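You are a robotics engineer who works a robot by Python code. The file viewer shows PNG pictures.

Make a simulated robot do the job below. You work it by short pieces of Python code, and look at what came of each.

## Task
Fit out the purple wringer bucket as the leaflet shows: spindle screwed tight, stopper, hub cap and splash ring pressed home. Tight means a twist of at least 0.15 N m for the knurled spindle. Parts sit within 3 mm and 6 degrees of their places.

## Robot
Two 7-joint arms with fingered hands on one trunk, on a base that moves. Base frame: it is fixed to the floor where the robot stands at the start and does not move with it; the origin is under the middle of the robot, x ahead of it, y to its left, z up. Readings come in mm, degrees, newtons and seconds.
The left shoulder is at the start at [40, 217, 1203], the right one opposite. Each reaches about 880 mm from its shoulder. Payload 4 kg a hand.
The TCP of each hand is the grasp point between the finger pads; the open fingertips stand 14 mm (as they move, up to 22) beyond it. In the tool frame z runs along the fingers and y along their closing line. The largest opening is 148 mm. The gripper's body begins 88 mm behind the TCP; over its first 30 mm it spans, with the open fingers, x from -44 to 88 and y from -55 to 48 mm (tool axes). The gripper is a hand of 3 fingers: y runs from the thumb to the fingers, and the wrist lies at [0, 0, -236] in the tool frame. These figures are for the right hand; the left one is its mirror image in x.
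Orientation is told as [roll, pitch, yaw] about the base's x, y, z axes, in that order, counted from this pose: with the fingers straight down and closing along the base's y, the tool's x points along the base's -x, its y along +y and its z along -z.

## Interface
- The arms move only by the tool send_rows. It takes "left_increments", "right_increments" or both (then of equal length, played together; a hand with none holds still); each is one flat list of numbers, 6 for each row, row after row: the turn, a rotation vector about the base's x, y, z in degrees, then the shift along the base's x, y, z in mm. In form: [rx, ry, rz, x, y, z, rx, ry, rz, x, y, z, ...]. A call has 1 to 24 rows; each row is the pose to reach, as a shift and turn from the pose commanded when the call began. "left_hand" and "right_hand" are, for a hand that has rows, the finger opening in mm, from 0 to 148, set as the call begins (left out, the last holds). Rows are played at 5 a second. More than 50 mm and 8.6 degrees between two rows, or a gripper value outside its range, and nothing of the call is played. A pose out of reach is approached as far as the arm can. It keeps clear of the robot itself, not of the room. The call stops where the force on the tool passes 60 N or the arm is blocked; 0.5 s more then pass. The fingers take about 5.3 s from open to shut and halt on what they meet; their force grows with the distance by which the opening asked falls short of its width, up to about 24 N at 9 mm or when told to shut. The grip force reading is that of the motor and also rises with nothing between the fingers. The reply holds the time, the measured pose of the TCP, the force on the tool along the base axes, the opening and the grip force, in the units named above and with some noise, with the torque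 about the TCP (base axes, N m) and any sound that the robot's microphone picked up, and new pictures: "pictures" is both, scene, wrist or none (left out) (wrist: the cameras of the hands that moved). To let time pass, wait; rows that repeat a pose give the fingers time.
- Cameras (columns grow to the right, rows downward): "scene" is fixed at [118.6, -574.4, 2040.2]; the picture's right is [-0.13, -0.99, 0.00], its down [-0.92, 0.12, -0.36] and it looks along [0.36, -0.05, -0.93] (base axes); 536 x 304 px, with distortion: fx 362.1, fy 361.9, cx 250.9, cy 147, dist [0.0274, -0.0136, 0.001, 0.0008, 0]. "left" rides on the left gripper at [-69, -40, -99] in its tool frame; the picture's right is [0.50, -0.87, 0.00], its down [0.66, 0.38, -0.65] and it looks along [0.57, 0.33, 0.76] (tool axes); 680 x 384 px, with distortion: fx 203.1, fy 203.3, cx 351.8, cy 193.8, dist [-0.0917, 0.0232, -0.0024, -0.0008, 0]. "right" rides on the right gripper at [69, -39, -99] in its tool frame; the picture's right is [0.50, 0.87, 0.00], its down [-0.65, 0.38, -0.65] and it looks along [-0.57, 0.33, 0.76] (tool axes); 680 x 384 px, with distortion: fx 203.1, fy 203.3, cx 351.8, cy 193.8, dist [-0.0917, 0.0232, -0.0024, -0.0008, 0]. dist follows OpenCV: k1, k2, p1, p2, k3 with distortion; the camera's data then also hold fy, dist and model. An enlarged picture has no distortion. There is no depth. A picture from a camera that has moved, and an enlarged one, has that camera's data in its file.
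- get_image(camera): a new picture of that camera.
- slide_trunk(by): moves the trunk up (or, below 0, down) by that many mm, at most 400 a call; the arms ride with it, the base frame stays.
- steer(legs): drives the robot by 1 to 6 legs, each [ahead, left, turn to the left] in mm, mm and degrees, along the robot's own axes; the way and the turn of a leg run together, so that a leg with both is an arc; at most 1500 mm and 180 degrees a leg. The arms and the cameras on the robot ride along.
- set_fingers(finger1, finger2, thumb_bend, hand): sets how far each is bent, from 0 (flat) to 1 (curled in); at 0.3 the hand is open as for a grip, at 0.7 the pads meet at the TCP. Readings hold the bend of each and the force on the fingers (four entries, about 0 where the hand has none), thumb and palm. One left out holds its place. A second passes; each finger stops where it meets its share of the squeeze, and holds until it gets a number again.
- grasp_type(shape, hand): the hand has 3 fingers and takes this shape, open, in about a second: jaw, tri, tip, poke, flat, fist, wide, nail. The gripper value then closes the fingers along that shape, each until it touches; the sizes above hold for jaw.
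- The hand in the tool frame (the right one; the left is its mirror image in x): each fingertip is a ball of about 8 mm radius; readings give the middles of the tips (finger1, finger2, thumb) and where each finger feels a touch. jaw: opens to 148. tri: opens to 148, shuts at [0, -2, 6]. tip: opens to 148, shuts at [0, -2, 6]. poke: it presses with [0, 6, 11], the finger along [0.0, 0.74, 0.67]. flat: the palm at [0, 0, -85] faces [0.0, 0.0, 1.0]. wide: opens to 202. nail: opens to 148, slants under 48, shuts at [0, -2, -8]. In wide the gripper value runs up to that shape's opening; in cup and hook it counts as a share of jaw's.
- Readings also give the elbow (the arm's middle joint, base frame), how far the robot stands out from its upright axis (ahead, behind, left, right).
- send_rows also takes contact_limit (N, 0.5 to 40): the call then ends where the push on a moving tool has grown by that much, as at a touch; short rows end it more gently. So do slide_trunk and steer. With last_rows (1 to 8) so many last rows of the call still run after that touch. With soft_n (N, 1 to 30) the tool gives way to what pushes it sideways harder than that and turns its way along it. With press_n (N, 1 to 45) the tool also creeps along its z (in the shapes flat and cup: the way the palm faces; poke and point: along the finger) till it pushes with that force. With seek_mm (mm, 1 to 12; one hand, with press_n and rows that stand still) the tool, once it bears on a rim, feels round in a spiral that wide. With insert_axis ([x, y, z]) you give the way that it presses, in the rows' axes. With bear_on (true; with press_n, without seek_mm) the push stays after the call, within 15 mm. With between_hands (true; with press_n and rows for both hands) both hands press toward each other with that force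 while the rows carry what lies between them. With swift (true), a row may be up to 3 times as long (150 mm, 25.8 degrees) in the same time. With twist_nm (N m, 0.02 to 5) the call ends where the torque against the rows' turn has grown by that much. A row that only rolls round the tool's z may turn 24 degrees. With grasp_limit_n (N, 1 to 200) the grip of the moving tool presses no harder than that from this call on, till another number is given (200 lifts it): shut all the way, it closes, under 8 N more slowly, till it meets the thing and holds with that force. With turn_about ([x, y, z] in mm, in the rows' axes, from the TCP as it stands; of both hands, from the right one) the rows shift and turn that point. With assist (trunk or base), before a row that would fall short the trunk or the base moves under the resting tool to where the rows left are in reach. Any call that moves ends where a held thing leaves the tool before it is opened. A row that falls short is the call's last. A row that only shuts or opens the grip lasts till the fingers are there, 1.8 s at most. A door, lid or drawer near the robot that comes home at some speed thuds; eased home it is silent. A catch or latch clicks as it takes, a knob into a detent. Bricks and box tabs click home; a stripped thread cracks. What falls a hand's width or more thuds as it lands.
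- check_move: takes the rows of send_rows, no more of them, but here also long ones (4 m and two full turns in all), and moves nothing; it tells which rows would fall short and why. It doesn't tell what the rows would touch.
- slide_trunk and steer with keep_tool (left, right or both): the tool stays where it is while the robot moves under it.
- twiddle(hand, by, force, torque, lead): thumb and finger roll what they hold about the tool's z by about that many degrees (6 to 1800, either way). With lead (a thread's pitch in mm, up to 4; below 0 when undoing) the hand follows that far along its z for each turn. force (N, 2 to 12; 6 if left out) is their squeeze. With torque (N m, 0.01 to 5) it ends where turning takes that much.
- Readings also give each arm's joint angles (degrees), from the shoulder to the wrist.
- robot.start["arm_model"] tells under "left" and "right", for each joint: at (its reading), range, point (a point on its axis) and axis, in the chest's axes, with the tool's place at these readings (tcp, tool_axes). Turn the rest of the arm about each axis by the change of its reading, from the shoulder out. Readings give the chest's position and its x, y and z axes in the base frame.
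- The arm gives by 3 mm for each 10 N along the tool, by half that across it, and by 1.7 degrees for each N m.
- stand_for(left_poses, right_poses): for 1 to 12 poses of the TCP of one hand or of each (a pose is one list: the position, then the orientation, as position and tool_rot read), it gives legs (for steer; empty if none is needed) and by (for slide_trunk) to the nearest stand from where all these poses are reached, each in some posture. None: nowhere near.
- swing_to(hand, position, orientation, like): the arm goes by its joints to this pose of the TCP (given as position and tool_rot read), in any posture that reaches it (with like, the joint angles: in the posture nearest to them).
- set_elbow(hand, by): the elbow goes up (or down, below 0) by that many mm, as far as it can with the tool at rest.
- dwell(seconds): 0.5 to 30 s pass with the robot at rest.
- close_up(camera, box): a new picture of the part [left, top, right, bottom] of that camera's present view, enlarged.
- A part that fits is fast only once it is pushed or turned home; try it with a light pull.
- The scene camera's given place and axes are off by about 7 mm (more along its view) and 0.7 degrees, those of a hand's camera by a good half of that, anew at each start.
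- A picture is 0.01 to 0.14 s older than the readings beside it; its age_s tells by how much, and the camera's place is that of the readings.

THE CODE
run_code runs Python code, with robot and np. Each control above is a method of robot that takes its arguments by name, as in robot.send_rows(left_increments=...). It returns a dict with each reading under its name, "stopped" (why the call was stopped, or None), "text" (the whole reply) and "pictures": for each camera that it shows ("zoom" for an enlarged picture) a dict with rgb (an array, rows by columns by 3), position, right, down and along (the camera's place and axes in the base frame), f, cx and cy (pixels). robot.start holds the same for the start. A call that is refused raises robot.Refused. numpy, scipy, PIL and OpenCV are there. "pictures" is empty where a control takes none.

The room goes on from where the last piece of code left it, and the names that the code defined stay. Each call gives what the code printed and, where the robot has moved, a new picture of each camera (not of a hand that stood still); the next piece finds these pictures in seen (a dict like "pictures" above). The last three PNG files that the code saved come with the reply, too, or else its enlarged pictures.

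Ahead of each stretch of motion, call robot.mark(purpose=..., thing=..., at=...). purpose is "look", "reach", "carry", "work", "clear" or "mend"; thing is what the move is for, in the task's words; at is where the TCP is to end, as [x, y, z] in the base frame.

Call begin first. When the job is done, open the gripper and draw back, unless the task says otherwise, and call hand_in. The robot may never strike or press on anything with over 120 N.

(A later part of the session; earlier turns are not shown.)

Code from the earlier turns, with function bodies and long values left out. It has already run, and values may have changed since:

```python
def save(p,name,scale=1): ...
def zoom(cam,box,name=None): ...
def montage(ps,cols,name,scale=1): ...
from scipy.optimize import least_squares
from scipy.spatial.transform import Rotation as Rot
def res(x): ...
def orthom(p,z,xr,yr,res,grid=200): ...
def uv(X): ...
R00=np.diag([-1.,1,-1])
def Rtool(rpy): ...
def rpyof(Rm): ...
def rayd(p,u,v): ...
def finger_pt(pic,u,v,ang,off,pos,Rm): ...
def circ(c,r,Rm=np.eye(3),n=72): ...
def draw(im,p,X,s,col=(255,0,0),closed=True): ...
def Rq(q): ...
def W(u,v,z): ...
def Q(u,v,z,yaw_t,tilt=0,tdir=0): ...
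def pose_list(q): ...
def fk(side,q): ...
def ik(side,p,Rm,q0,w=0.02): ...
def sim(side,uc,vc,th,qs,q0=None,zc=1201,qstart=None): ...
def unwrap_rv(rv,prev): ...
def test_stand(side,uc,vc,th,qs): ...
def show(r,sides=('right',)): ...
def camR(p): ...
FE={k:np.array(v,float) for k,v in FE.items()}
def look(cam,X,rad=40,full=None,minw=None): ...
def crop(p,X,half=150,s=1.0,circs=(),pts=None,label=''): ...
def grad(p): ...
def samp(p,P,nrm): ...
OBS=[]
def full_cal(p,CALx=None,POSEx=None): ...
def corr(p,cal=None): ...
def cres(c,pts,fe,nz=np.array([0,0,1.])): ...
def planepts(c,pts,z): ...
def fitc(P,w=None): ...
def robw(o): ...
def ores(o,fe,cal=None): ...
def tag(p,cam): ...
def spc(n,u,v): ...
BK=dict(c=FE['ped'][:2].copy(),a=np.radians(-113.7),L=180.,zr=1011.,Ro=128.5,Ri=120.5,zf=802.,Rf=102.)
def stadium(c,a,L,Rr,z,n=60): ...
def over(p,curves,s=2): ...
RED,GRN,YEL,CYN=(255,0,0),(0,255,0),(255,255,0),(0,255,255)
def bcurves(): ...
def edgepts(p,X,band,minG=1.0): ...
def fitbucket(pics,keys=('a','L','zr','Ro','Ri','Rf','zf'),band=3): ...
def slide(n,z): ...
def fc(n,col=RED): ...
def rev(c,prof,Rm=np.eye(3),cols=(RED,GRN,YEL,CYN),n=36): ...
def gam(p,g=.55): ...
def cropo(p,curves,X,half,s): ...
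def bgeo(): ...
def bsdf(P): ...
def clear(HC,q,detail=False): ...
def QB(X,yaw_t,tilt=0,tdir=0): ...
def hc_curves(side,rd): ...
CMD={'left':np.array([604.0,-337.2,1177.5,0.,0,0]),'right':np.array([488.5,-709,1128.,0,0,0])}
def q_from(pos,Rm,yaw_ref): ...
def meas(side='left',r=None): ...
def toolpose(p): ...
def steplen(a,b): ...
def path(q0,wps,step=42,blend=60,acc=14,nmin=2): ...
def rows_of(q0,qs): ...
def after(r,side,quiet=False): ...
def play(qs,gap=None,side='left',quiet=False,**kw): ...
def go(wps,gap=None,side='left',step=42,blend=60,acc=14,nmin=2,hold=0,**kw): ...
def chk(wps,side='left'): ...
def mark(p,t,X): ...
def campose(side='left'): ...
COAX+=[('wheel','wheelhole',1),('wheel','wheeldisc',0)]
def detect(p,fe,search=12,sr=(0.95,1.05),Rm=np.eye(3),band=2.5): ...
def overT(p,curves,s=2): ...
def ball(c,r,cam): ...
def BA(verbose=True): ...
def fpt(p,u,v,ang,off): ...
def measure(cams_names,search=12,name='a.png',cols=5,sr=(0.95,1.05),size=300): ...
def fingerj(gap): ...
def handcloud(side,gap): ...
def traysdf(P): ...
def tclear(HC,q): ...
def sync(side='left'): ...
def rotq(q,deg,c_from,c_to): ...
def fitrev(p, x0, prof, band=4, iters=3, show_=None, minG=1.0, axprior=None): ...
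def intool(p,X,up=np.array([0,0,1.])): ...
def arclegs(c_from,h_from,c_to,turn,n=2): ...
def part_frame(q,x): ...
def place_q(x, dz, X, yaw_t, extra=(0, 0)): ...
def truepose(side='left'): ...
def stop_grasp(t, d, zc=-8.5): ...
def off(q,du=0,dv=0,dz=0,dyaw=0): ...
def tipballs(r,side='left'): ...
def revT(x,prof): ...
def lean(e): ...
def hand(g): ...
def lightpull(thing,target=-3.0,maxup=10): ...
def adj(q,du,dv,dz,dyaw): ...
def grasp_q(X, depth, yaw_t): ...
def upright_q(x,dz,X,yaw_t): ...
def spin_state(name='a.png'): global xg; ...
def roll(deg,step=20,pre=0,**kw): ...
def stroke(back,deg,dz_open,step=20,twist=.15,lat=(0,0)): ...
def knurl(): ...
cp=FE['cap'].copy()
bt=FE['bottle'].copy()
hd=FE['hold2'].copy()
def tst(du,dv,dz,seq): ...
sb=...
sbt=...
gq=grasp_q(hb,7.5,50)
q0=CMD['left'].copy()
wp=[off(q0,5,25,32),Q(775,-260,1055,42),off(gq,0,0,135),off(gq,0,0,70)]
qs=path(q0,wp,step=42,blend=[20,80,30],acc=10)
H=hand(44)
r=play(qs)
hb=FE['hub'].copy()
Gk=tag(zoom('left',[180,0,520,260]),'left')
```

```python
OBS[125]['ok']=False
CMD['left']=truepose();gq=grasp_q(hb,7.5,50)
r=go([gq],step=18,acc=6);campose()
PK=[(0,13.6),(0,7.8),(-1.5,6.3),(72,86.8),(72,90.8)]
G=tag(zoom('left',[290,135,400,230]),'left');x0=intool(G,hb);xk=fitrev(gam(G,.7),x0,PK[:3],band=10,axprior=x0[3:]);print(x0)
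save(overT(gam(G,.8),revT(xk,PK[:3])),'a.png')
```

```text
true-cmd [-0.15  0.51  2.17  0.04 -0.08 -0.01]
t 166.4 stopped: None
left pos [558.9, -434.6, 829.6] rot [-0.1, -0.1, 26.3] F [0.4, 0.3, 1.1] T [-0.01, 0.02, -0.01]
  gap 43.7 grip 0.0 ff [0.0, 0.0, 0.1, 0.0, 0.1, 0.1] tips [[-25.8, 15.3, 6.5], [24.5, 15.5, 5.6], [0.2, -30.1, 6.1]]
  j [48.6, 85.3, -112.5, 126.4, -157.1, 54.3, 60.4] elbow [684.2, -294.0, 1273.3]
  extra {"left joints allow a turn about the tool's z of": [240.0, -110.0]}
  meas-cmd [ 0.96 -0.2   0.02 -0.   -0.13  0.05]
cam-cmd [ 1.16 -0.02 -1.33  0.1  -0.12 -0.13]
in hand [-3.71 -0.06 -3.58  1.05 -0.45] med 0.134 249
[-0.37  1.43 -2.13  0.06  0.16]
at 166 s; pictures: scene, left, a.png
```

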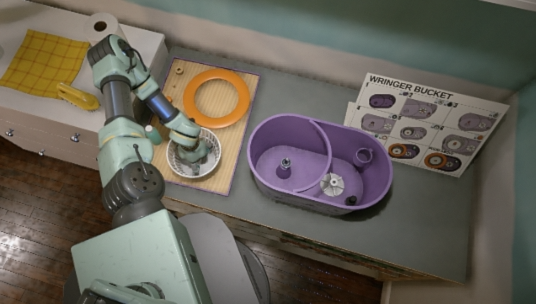

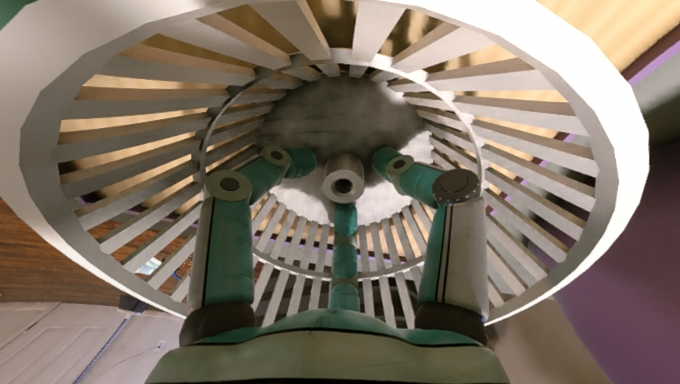

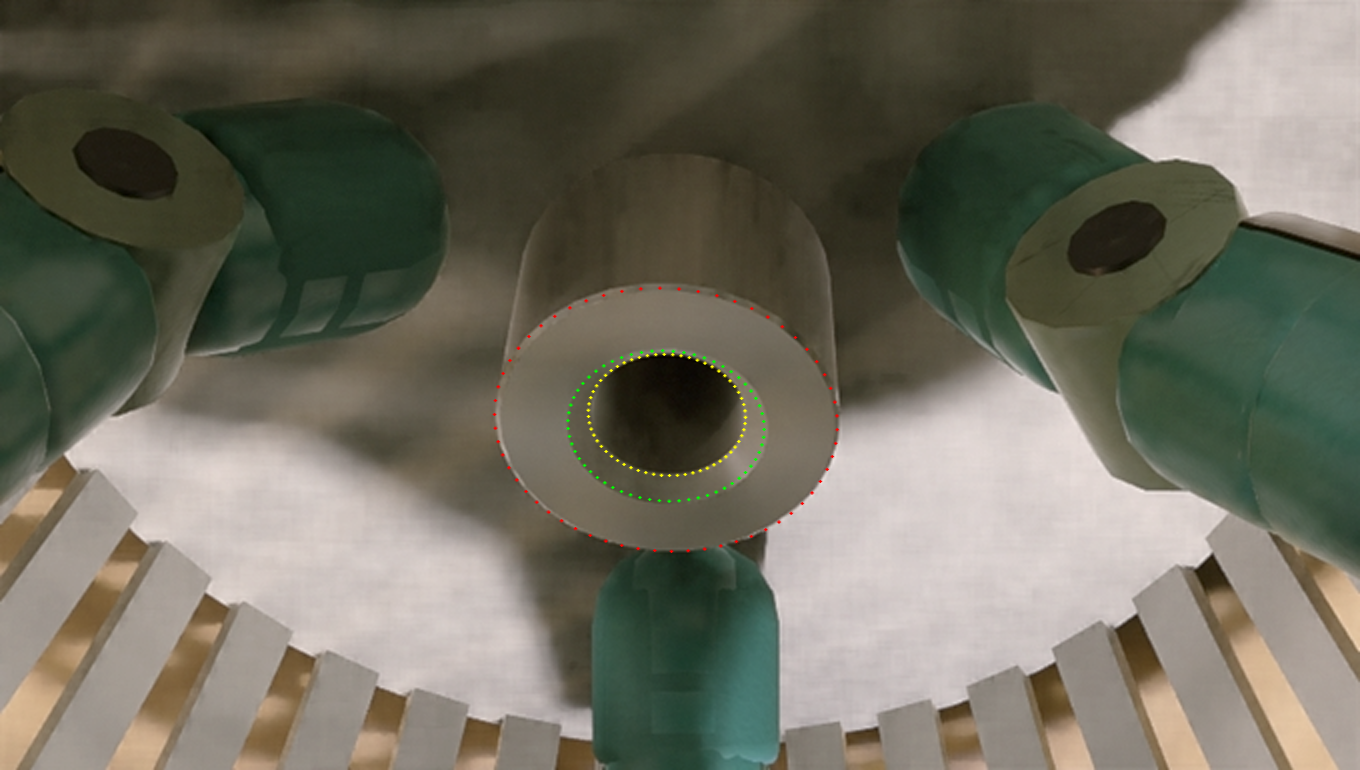

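```python
r=play([CMD['left'].copy()],gap=0,grasp_limit_n=20)
def fitrev2(items,x0,band=6,iters=4,axprior=None,minG=1.):
    x=np.array(x0,float);L=[]
    for p,prof in items:
        pp=dict(p);pp['stop']=None;L.append((pp,corr(pp),*toolpose(p),prof))
    fr=lambda x,pt,Rt:(pt+Rt@x[:3],Rt@Rot.from_rotvec([x[3],x[4],0],degrees=True).as_matrix()@R00)
    for it in range(iters):
        E=[]
        for pp,c,pt,Rt,prof in L:
            o,Rm=fr(x,pt,Rt)
            for dz,rr in prof:
                e=edgepts(pp,circ(o+Rm[:,2]*dz,rr,Rm,120),band if it<iters-1 else 3,minG)
                if len(e): E.append((c,pt,Rt,dz,rr,e))
        def res(x):
            out=[]
            for c,pt,Rt,dz,rr,e in E:
                o,Rm=fr(x,pt,Rt);out.append(cres(c,e,np.r_[o+Rm[:,2]*dz,rr],Rm[:,2]))
            if axprior is not None: out.append(np.repeat((x[3:]-axprior)*.3,30))
            return np.concatenate(out)
        s=least_squares(res,x,loss='cauchy',f_scale=.25);x=s.x
    print('in hand',x,'med',np.median(abs(s.fun)).round(3),len(s.fun));return x
PK1=[(0,13.85),(0,7.95),(-1.5,6.4),(-20,14.1)];PK2=[(72,86.8),(72,90.8)]
def bask_state(x,band=8,axprior=None):
    G=tag(zoom('left',[290,135,400,230]),'left');Gw=tag(zoom('left',[40,10,650,370]),'left')
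    x=fitrev2([(gam(G,.7),PK1),(Gw,PK2)],x,band,axprior=axprior)
    montage([overT(gam(G,.8),revT(x,PK1),1.5),overT(Gw,revT(x,PK2),1.5)],1,'a.png');return x,G
xk,G=bask_state(np.array([-1.7,1,-1.4,0,0]),10)
```

```text
t 167.7 stopped: None
left pos [559.0, -434.8, 829.3] rot [-0.1, -0.1, 26.3] F [0.4, 0.9, -0.5] T [0.03, 0.04, 0.01]
  gap 22.1 grip 20.0 ff [16.2, 16.7, 0.0, 0.0, 17.2, 0.1] tips [[-16.7, 10.6, 5.7], [15.6, 9.0, 6.2], [-0.2, -18.0, 5.4]]
  j [48.6, 85.2, -112.5, 126.4, -157.1, 54.3, 60.5] elbow [684.2, -294.0, 1273.3]
  extra {'left_mean force': [0.0, -0.01, 0.21], 'left_touch': [[-11.7, 8.3, 5.7], [11.1, 7.4, 5.6], [-0.1, -13.0, 4.4]], 'right_mean force': [-0.01, -0.02, 0.09], "left joints allow a turn about the tool's z of": [240.0, -110.0]}
  meas-cmd [ 1.06 -0.4  -0.28 -0.   -0.13  0.05]
in hand [-1.66  1.73 -1.11 -0.26 -0.16] med 0.204 514
at 168 s; pictures: scene, left, a.png
```

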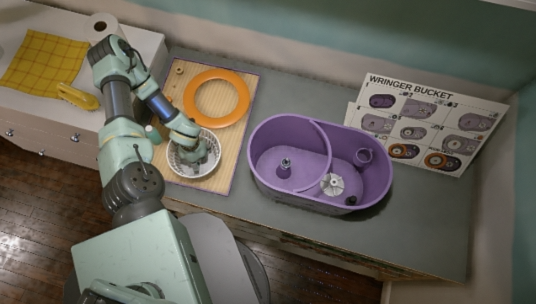

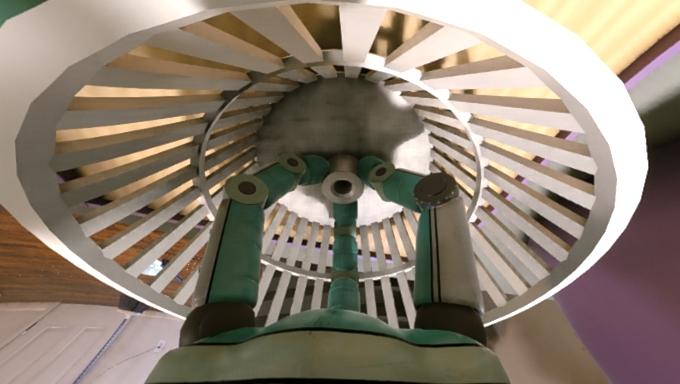

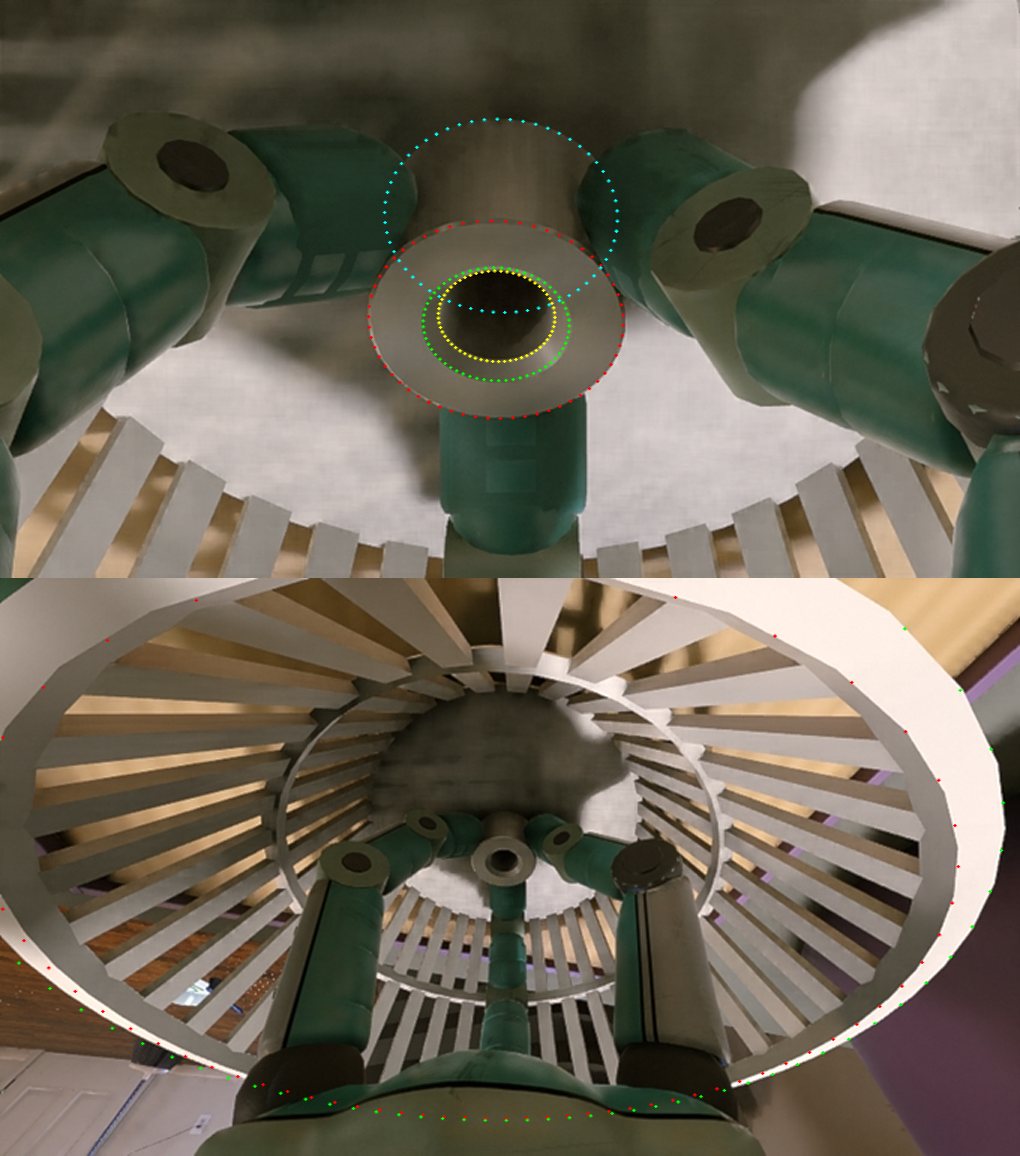

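```python
sync();q0=CMD['left'].copy();sp_=FE['spintop2'].copy();BK['c']=sp_[:2].copy()
tq=place_q(xk,-24,sp_[:3]+[0,0,14],35)
Bc=np.vstack([np.c_[circ([0,0,z],rr,n=48),np.zeros(48),np.zeros(48)] for z,rr in [(24,65),(0,72),(-24,78),(-48,85),(-73,91)]]);H=np.vstack([hand(25),Bc])
wp=[off(q0,0,0,60),Q(775,-215,1085,46),Q(765,-370,1088,40),off(tq,0,0,100),tq]
qs=path(q0,wp,step=38,blend=[35,70,60,45],acc=7);cl=[round(clear(H,q)) for q in qs];print(len(qs),cl,chk(wp))
assert min(cl)>15 and len(qs)<=24
mark('carry','basket',off(tq,0,0,-50))
r=play(qs);qc=campose();xk,G=bask_state(xk,10)
o,Rm=part_frame((qc+meas())/2,xk);print('bottom - pin top',o-24*Rm[:,2]-sp_[:3])
SZ=tag(zoom('scene',[245,110,335,195]),'scene');save(over(SZ,rev(o,PK2,Rm,n=72)+[(circ([*sp_[:2],1015.2],rr),CYN) for rr in (118.1,126.4)],3),'b.png')
```

```text
cam-cmd [ 1.27 -0.26 -1.54  0.09 -0.13 -0.09]
21 [98, 97, 95, 90, 80, 74, 75, 77, 71, 57, 47, 48, 48, 46, 45, 53, 51, 44, 38, 36, 34] every row is in reach
t 172.5 stopped: None
left pos [478.7, -734.6, 979.5] rot [-0.3, 0.6, 11.2] F [0.9, 0.6, -2.2] T [0.02, -0.01, -0.02]
  gap 22.5 grip 20.2 ff [18.0, 17.7, 0.1, 0.1, 18.9, 0.0] tips [[-16.7, 10.6, 5.7], [14.8, 9.5, 6.2], [-0.3, -17.0, 4.6]]
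  j [66.1, 52.3, -77.3, 112.7, -140.1, 107.7, 19.7] elbow [648.4, -505.4, 1230.3]
  extra {'left_touch': [[-13.3, 8.1, 5.2], [9.9, 7.1, 5.9], [0.0, -13.2, 4.9]], "left joints allow a turn about the tool's z of": [210.0, -170.0]}
  meas-cmd [-0.59 -1.14 -0.63 -0.1   0.43  0.12]
cam-cmd [-0.16 -1.53  0.68 -0.3   0.68  0.23]
in hand [-1.8   1.96 -1.31  0.42 -0.14] med 0.223 527
bottom - pin top [-0.44 -1.44 14.21]
at 172 s; pictures: scene, left, a.png, b.png
```

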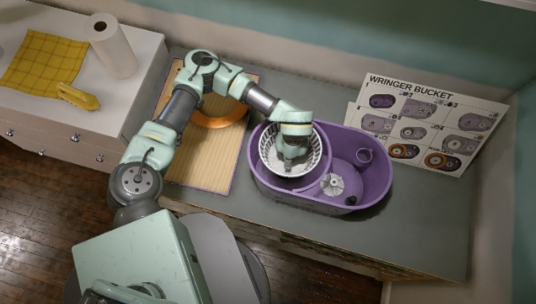

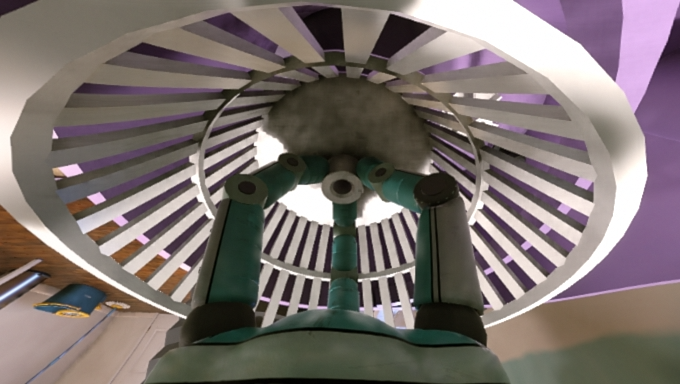

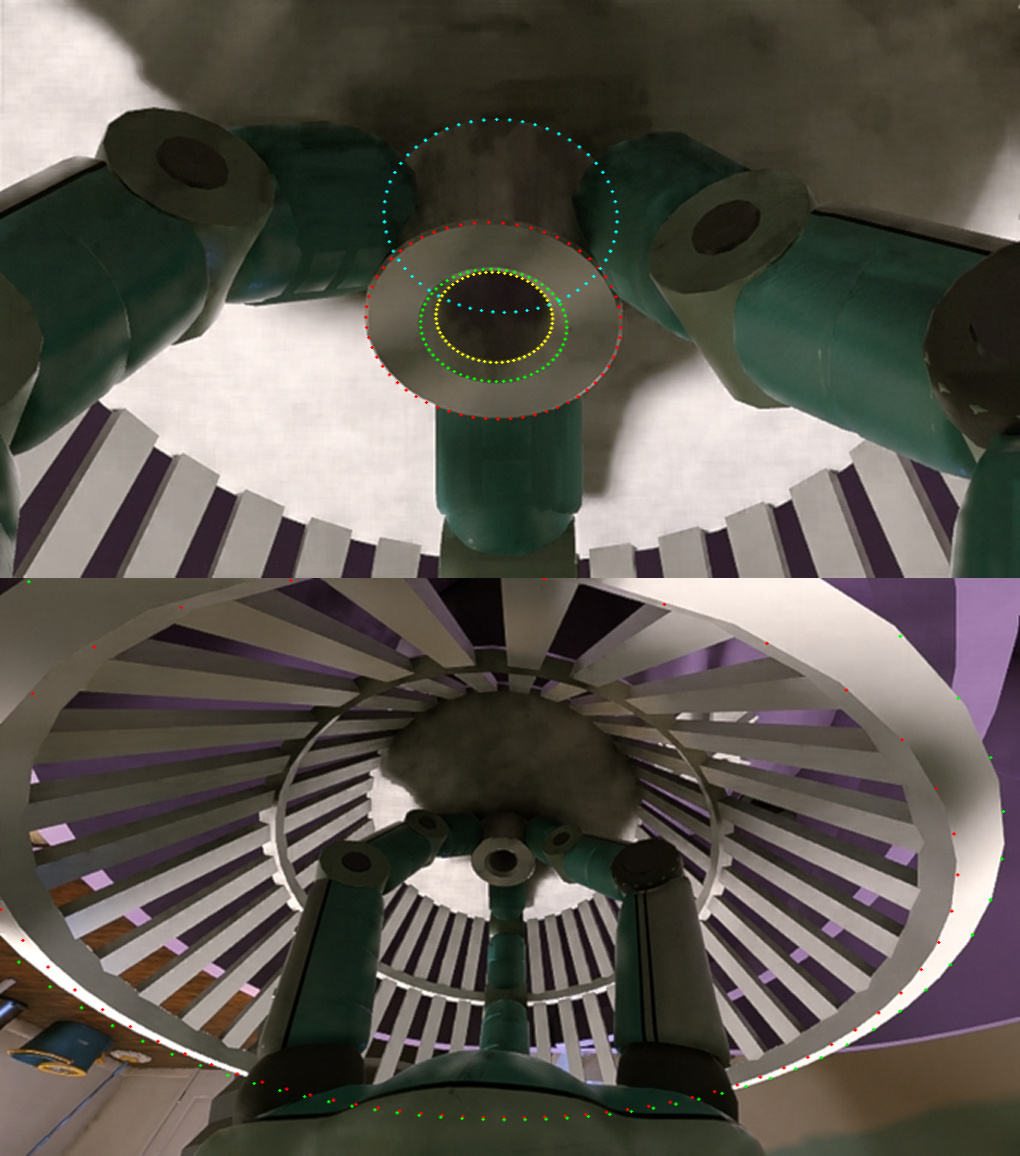

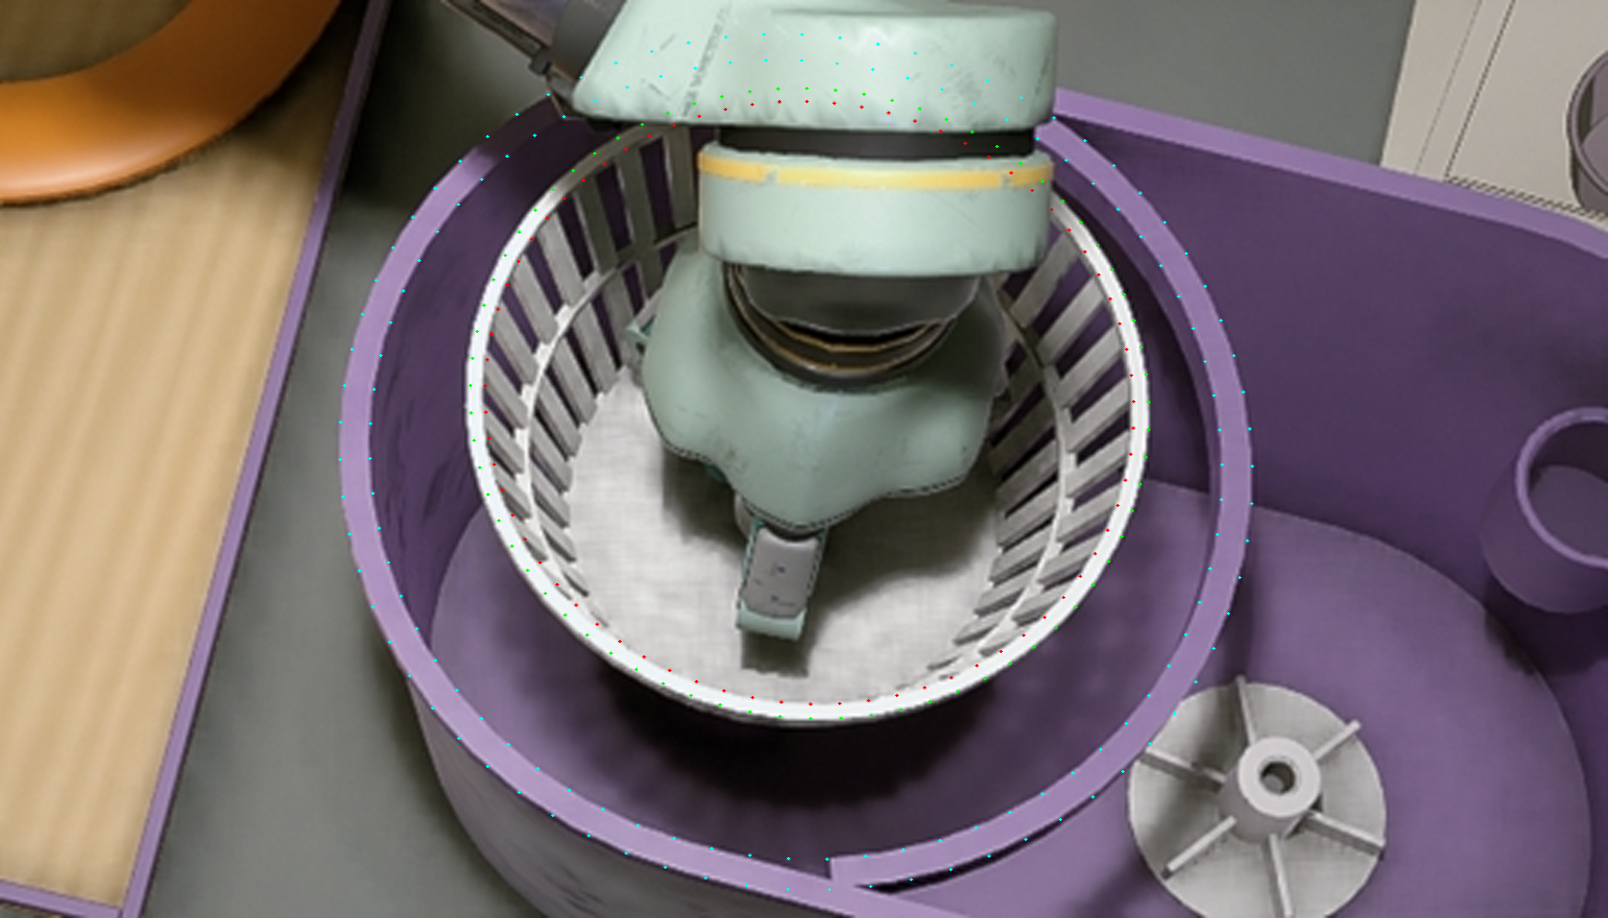

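```python
sync();CMD['left'][1]+=.3
wp=[place_q(xk,-24,sp_[:3]+[0,0,h],35) for h in (6,-40)]
r=go(wp,step=4,acc=3,blend=4,contact_limit=4)
qc=campose();xk,G=bask_state(xk,10)
o,Rm=part_frame((qc+meas())/2,xk);print('hub top - pin top',o-sp_[:3],'bottom above bearing',o[2]-24-FE['collar2'][2]-10)
```

```text
cam-cmd [-0.16 -1.53  0.68 -0.3   0.68  0.23]
t 176.1 stopped: stopped in row 15 (left hand): the force on the tool changed by as much as was asked; the commanded pose now lies on the row's line, as far along as the tool got
left pos [479.1, -734.2, 929.3] rot [0.6, 0.1, 11.1] F [0.2, 1.1, 0.2] T [0.04, 0.0, 0.02]
  gap 22.4 grip 20.0 ff [19.4, 18.6, 0.0, 0.1, 19.3, 0.1] tips [[-17.4, 10.9, 4.6], [14.2, 8.8, 5.1], [-0.3, -17.0, 4.6]]
  j [61.0, 50.4, -78.8, 108.5, -142.6, 102.8, 20.4] elbow [644.7, -507.3, 1201.4]
  extra {'left_touch': [[-12.5, 8.3, 4.9], [11.0, 7.7, 5.3], [0.0, -13.7, 4.6]], "left joints allow a turn about the tool's z of": [210.0, -170.0], 'stopped in row 15 (left hand)': "the force on the tool changed by as much as was asked; the commanded pose now lies on the row's line, as far along as the tool got"}
  meas-cmd [0. 0. 0. 0. 0. 0.]
cam-cmd [-1.15  1.27  2.64 -0.04 -0.04 -0.1 ]
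in hand [-1.93  1.94 -1.17  0.4   0.43] med 0.163 512
hub top - pin top [ -0.53   0.12 -11.42] bottom above bearing 0.30833775003407027
at 176 s; pictures: scene, left, a.png
```

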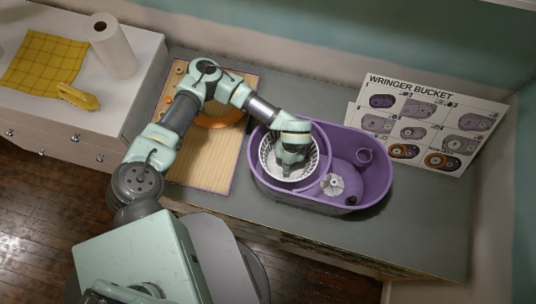

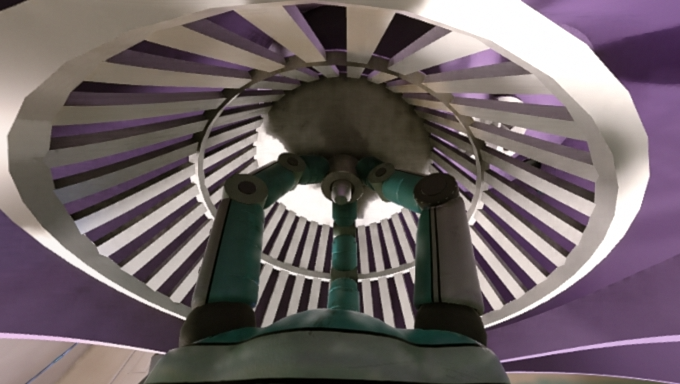

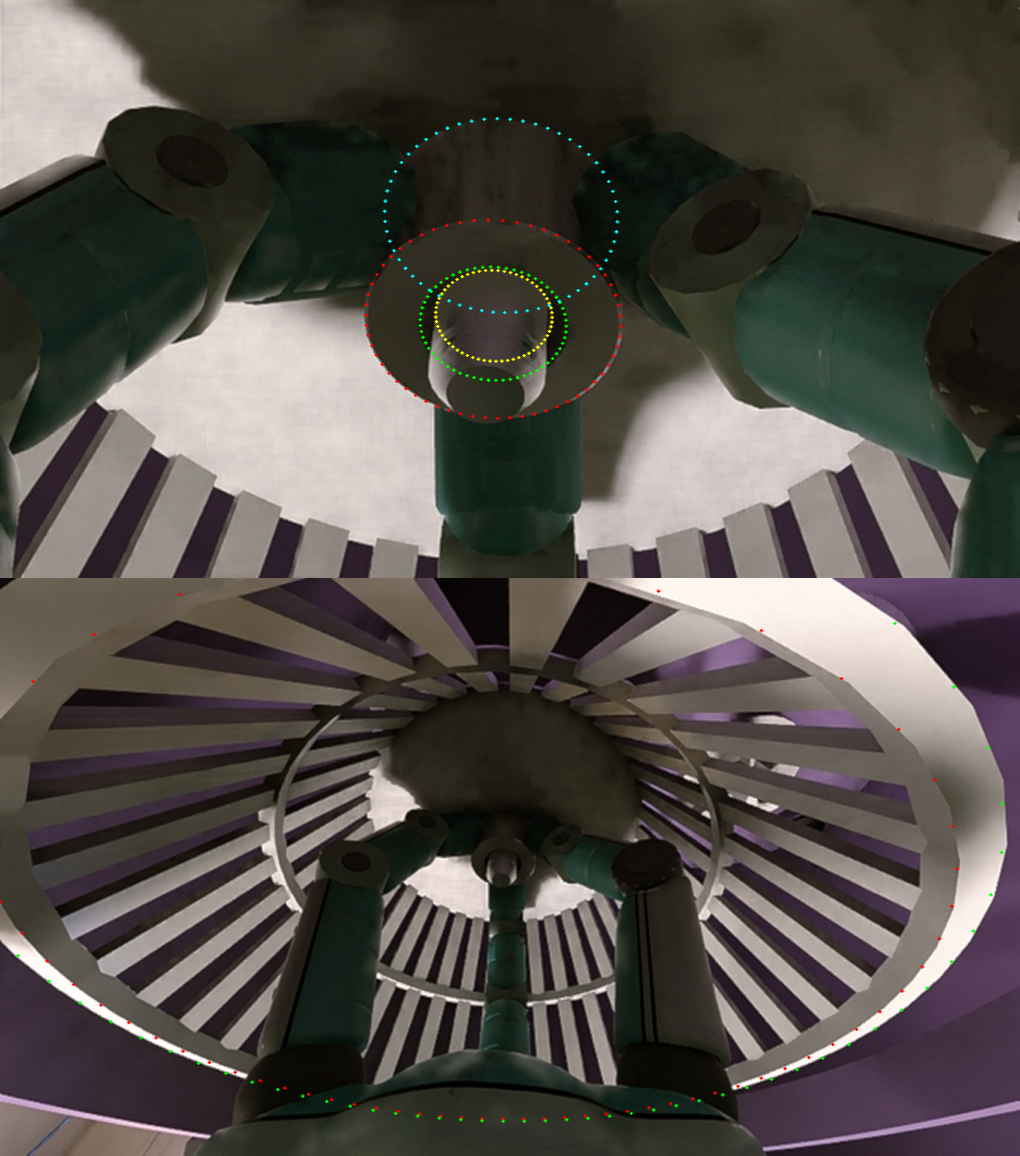

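```python
sync();q0=CMD['left'].copy();cp=FE['cap'].copy();gq=grasp_q(cp,6.5,70)
wp=[off(q0,0,0,132),Q(850,-280,1062,48),Q(879,0,990,67),off(gq,0,0,55)]
qs=path(q0,wp,step=45,blend=[40,110,70],acc=10);H=hand(38);cl=[round(clear(H,q)) for q in qs];print(len(qs),cl,chk(wp+[gq]));print(qs[:7,:3]-q0[:3])
assert min(cl)>15 and len(qs)<=24
mark('clear','basket',wp[0]);r=play([q0],gap=38,quiet=True);print(r['left_finger_gap'],r['left_finger forces'])
assert max(r['left_finger forces'])<.6
mark('reach','hub cap',gq);r=play(qs);campose()
FE['hub2']=np.r_[sp_[:3]-[0,0,11.5],13.85]
measure([('left',['cap']),('scene',['hub2','spintop2'])],search=4,cols=4,size=400,name='b.png',sr=(.97,1.03));OBS[-1]['ok']=OBS[-2]['ok']=False
BA(['cap']);cp=FE['cap'].copy()
p=OBS[-3]['p'];save(over(gam(p,.8),rev(cp,[(0,13.4),(-6,13.5),(-17,13.5)])),'a.png')
```

```text
cam-cmd [-1.15  1.27  2.64 -0.04 -0.04 -0.1 ]
21 [33, 46, 54, 67, 68, 42, 33, 32, 51, 81, 115, 150, 185, 221, 257, 293, 320, 330, 334, 337, 336] every row is in reach
[[  0.     0.     9.46]
 [  0.     0.    28.39]
 [  0.     0.    56.79]
 [  0.1    0.07  94.64]
 [ 16.82  12.17 128.78]
 [ 51.03  36.93 131.83]
 [ 85.53  61.9  131.72]]
38.3 [0.1, 0.0, 0.0, 0.0, 0.0, 0.1]
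t 183.6 stopped: None
left pos [810.9, -341.9, 878.0] rot [-0.3, -0.2, 46.5] F [-0.5, 0.9, 0.2] T [0.0, 0.02, -0.01]
  gap 38.3 grip 0.1 ff [0.1, 0.0, 0.1, 0.0, 0.1, 0.0] tips [[-23.9, 12.9, 5.8], [22.9, 14.1, 6.2], [-0.4, -27.3, 6.5]]
  j [71.0, 100.5, -122.3, 82.5, -87.9, 46.5, -7.0] elbow [662.5, -215.5, 1321.4]
  extra {"left joints allow a turn about the tool's z of": [160.0, -180.0]}
  meas-cmd [ 0.78  0.46 -0.65  0.2  -0.36  0.06]
cam-cmd [ 0.45  1.2  -1.53  0.19 -0.25  0.13]
cap [ 810.57 -340.78  823.32   13.41] sd [0.35 0.32 0.46] uv [879.19  13.76]
left [ 4.33 -0.77 -7.2  -0.05 -0.23  0.16] [0.1  0.1  0.1  0.06 0.05 0.06]
pose rms [0.49 0.55 0.44 0.02 0.02 0.03] now [-0.4   0.68  0.1  -0.02 -0.01 -0.  ] bad []
at 184 s; pictures: scene, left, b.png, a.png
```

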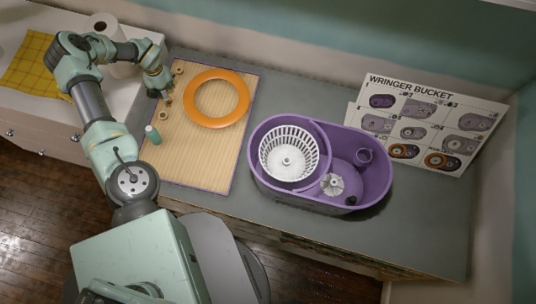

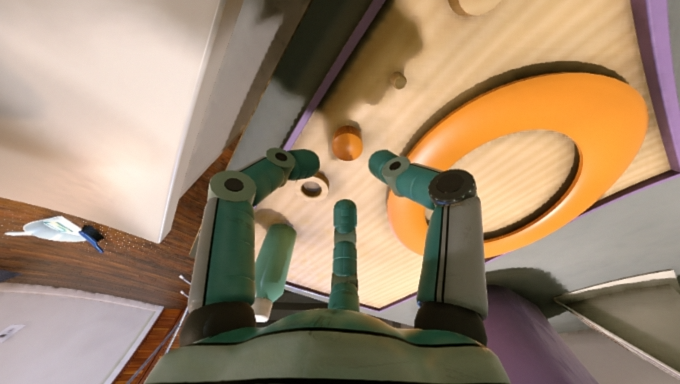

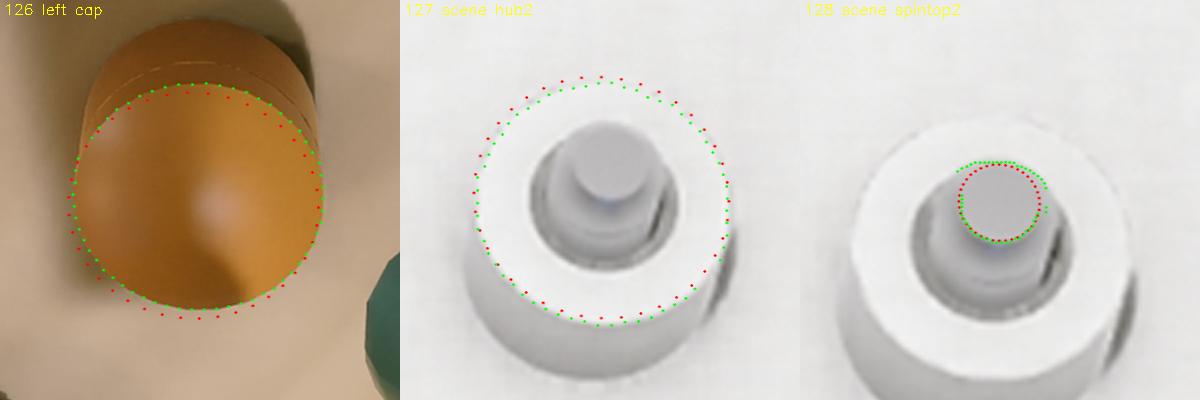

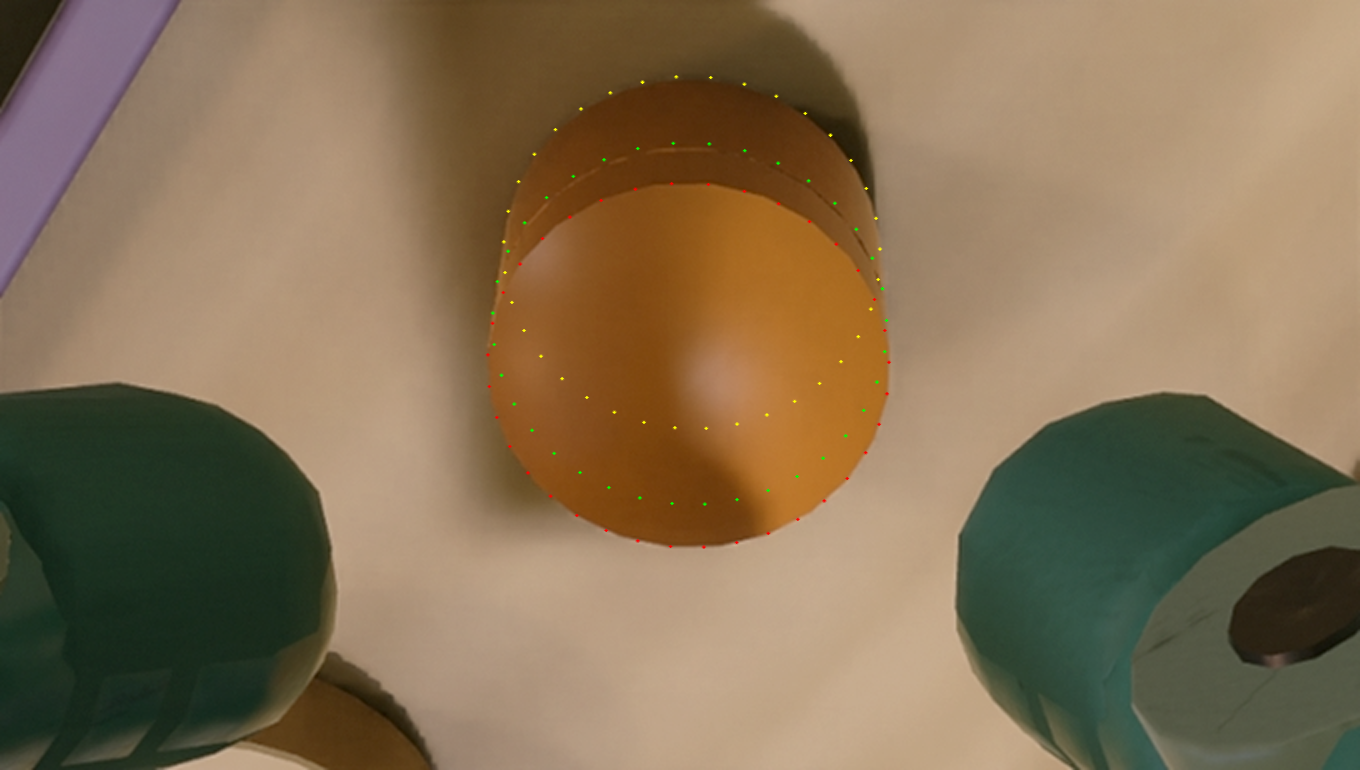

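```python
RG4=tag(zoom('left',[375,60,660,270]),'left')
CMD['left']=truepose();gq=grasp_q(cp,6.3,70)
r=go([gq],step=15,acc=5);campose()
PC=[(0,13.4),(-5.3,13.45),(-16.2,13.45)]
G=tag(zoom('left',[290,130,400,225]),'left');x0=intool(G,cp);xc=fitrev(gam(G,.8),x0,PC,band=12,iters=4,axprior=x0[3:]);print(x0)
save(overT(gam(G,.8),revT(xc,PC)),'a.png')
```

```text
true-cmd [-0.28  1.44 -1.14  0.19 -0.22  0.12]
t 185.1 stopped: None
left pos [811.6, -341.7, 823.5] rot [-0.1, 0.1, 46.5] F [0.0, 0.5, 0.6] T [0.0, 0.0, 0.02]
  gap 38.3 grip 0.1 ff [0.0, 0.0, 0.1, 0.1, 0.1, 0.0] tips [[-23.9, 12.9, 5.8], [22.9, 14.1, 6.2], [-0.4, -27.3, 6.5]]
  j [68.3, 90.9, -134.2, 74.7, -67.3, 32.7, -12.8] elbow [682.1, -265.3, 1298.4]
  extra {"left joints allow a turn about the tool's z of": [160.0, -180.0]}
  meas-cmd [ 1.35  0.72 -0.22  0.2  -0.    0.14]
cam-cmd [-0.41 -0.44  0.71  0.09 -0.09  0.15]
in hand [-1.99  0.77  0.86  0.16 -0.16] med 0.071 226
[-2.    0.91  1.11 -0.17 -0.04]
at 185 s; pictures: scene, left, a.png
```

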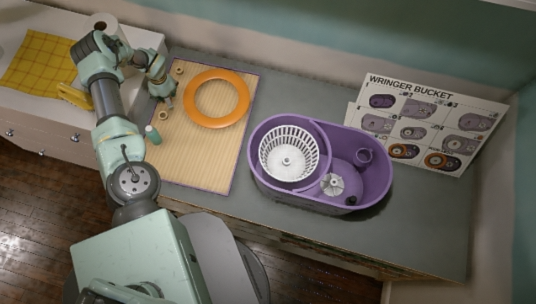

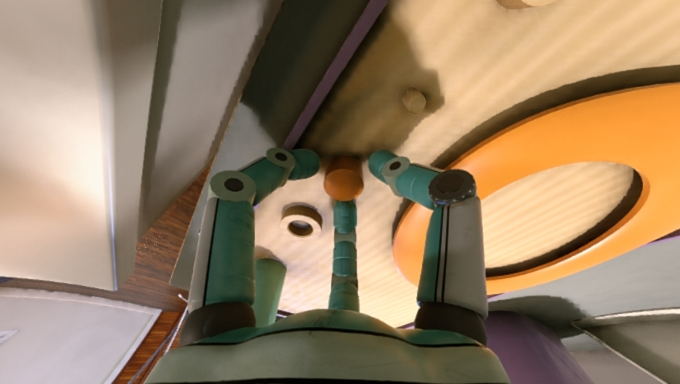

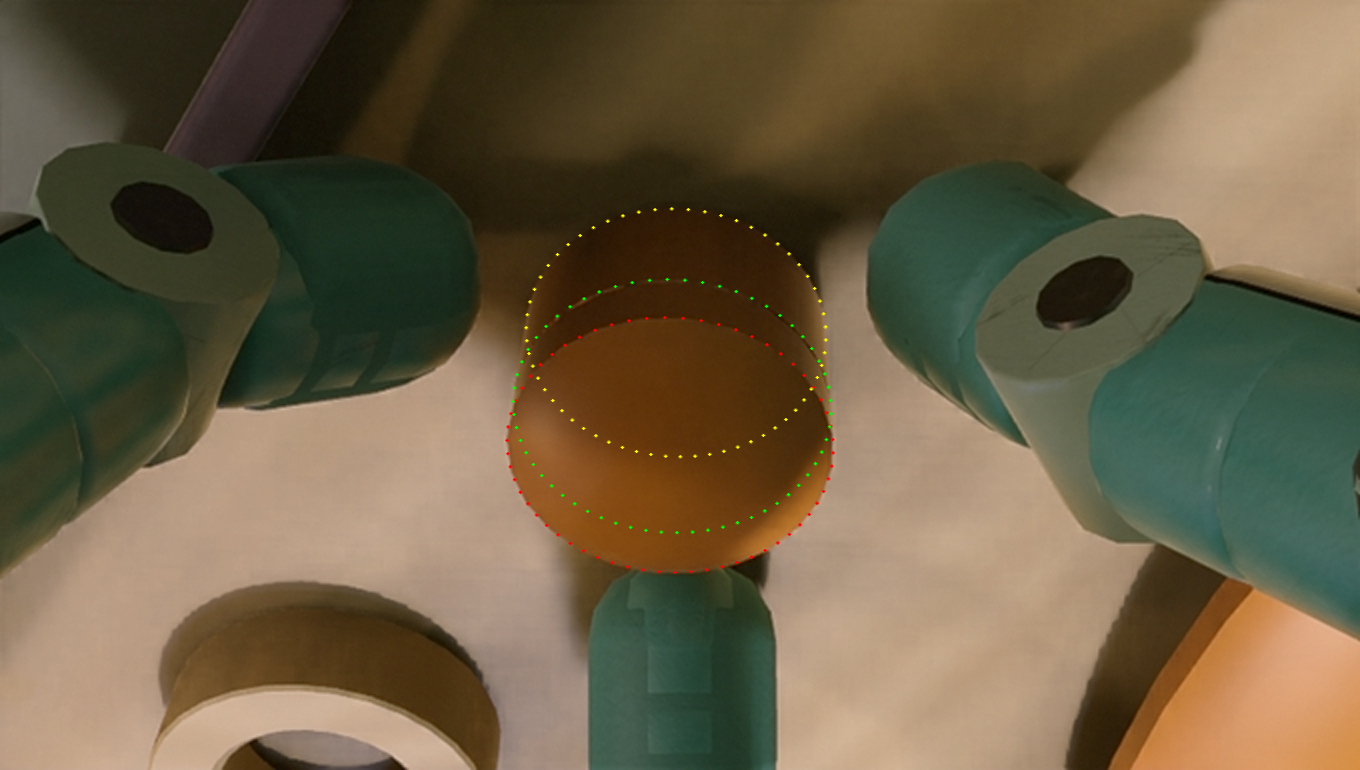

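```python
RG5=tag(zoom('left',[385,75,680,300]),'left');RG6=tag(zoom('left',[560,170,660,260]),'left')
r=play([CMD['left'].copy()],gap=0,grasp_limit_n=20)
ff=r['left_finger forces'];assert min(ff[0],ff[1],ff[4])>8
G=tag(zoom('left',[290,130,400,225]),'left');xc=fitrev(gam(G,.8),xc,PC,band=12,iters=4)
sync();q0=CMD['left'].copy();sp_=FE['spintop2'].copy();tq=upright_q(xc,-16.5,sp_[:3]+[0,0,30],35)
wp=[off(q0,0,0,50),Q(880,-40,1050,64),Q(845,-290,1068,48),off(tq,0,0,70),tq]
qs=path(q0,wp,step=44,blend=[25,100,100,40],acc=9);H=np.vstack([hand(25),[[0,0,6,18,0]]]);cl=[round(clear(H,q)) for q in qs];print(len(qs),cl,chk(wp));print(qs[-7:,:3]-tq[:3])
assert min(cl)>15 and len(qs)<=24
mark('carry','hub cap',off(tq,0,0,-41))
r=play(qs);campose()
COAX.append(('hub2','spintop2',0))
measure([('left',['hub2','spintop2'])],search=4,cols=4,size=400,name='b.png',sr=(.97,1.03))
G=tag(zoom('left',[285,110,405,215]),'left');xc=fitrev(gam(G,.7),xc,PC,band=8,iters=4)
save(overT(gam(G,.7),revT(xc,PC)),'a.png')
```

```text
t 186.3 stopped: None
left pos [811.6, -341.8, 823.6] rot [-0.1, 0.1, 46.5] F [-0.1, 0.3, -0.6] T [-0.01, 0.01, 0.01]
  gap 25.3 grip 20.0 ff [16.5, 16.2, 0.0, 0.0, 16.4, 0.0] tips [[-17.4, 9.7, 5.1], [14.6, 9.1, 5.2], [0.0, -18.8, 5.2]]
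  j [68.4, 90.9, -134.2, 74.8, -67.4, 32.8, -12.7] elbow [682.1, -265.3, 1298.4]
  extra {'left_mean force': [0.02, 0.19, 0.0], 'left_touch': [[-13.2, 7.0, 3.7], [9.4, 6.2, 5.1], [0.4, -14.0, 4.5]], 'right_mean force': [0.27, 0.06, -0.03], "left joints allow a turn about the tool's z of": [160.0, -180.0]}
  meas-cmd [ 1.35  0.62 -0.12  0.2  -0.    0.14]
in hand [-2.89 -0.39 -0.52 -3.13 -1.21] med 0.068 176
cam-cmd [-0.37 -0.59  0.8   0.1  -0.11  0.17]
21 [330, 332, 334, 329, 314, 298, 276, 245, 208, 169, 131, 95, 62, 32, 26, 45, 69, 75, 65, 59, 58] every row is in reach
[[88.55 62.78 74.34]
 [52.76 37.41 72.59]
 [18.58 13.17 68.73]
 [ 0.95  0.67 45.72]
 [ 0.    0.   21.55]
 [ 0.    0.    6.29]
 [ 0.    0.    0.  ]]
t 191.6 stopped: None
left pos [478.0, -733.0, 988.5] rot [-0.1, 0.0, 11.2] F [0.0, 0.0, 0.3] T [-0.02, 0.0, 0.01]
  gap 25.4 grip 20.3 ff [17.7, 16.7, 0.1, 0.0, 18.1, 0.0] tips [[-17.4, 9.7, 5.1], [14.6, 9.1, 5.2], [0.0, -18.8, 5.2]]
  j [65.0, 51.8, -74.2, 113.5, -142.6, 112.6, 17.8] elbow [647.9, -507.9, 1224.6]
  extra {'left_touch': [[-13.5, 7.9, 3.8], [9.7, 5.8, 4.1], [-0.3, -14.2, 5.7]], "left joints allow a turn about the tool's z of": [210.0, -170.0]}
  meas-cmd [ 0.5  -0.42 -0.69 -0.1  -0.02  0.1 ]
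cam-cmd [-0.98  1.21  0.01 -0.12 -0.07  0.02]
in hand [-2.97 -0.29 -0.53 -3.53 -0.24] med 0.102 176
at 192 s; pictures: scene, left, b.png, a.png
```

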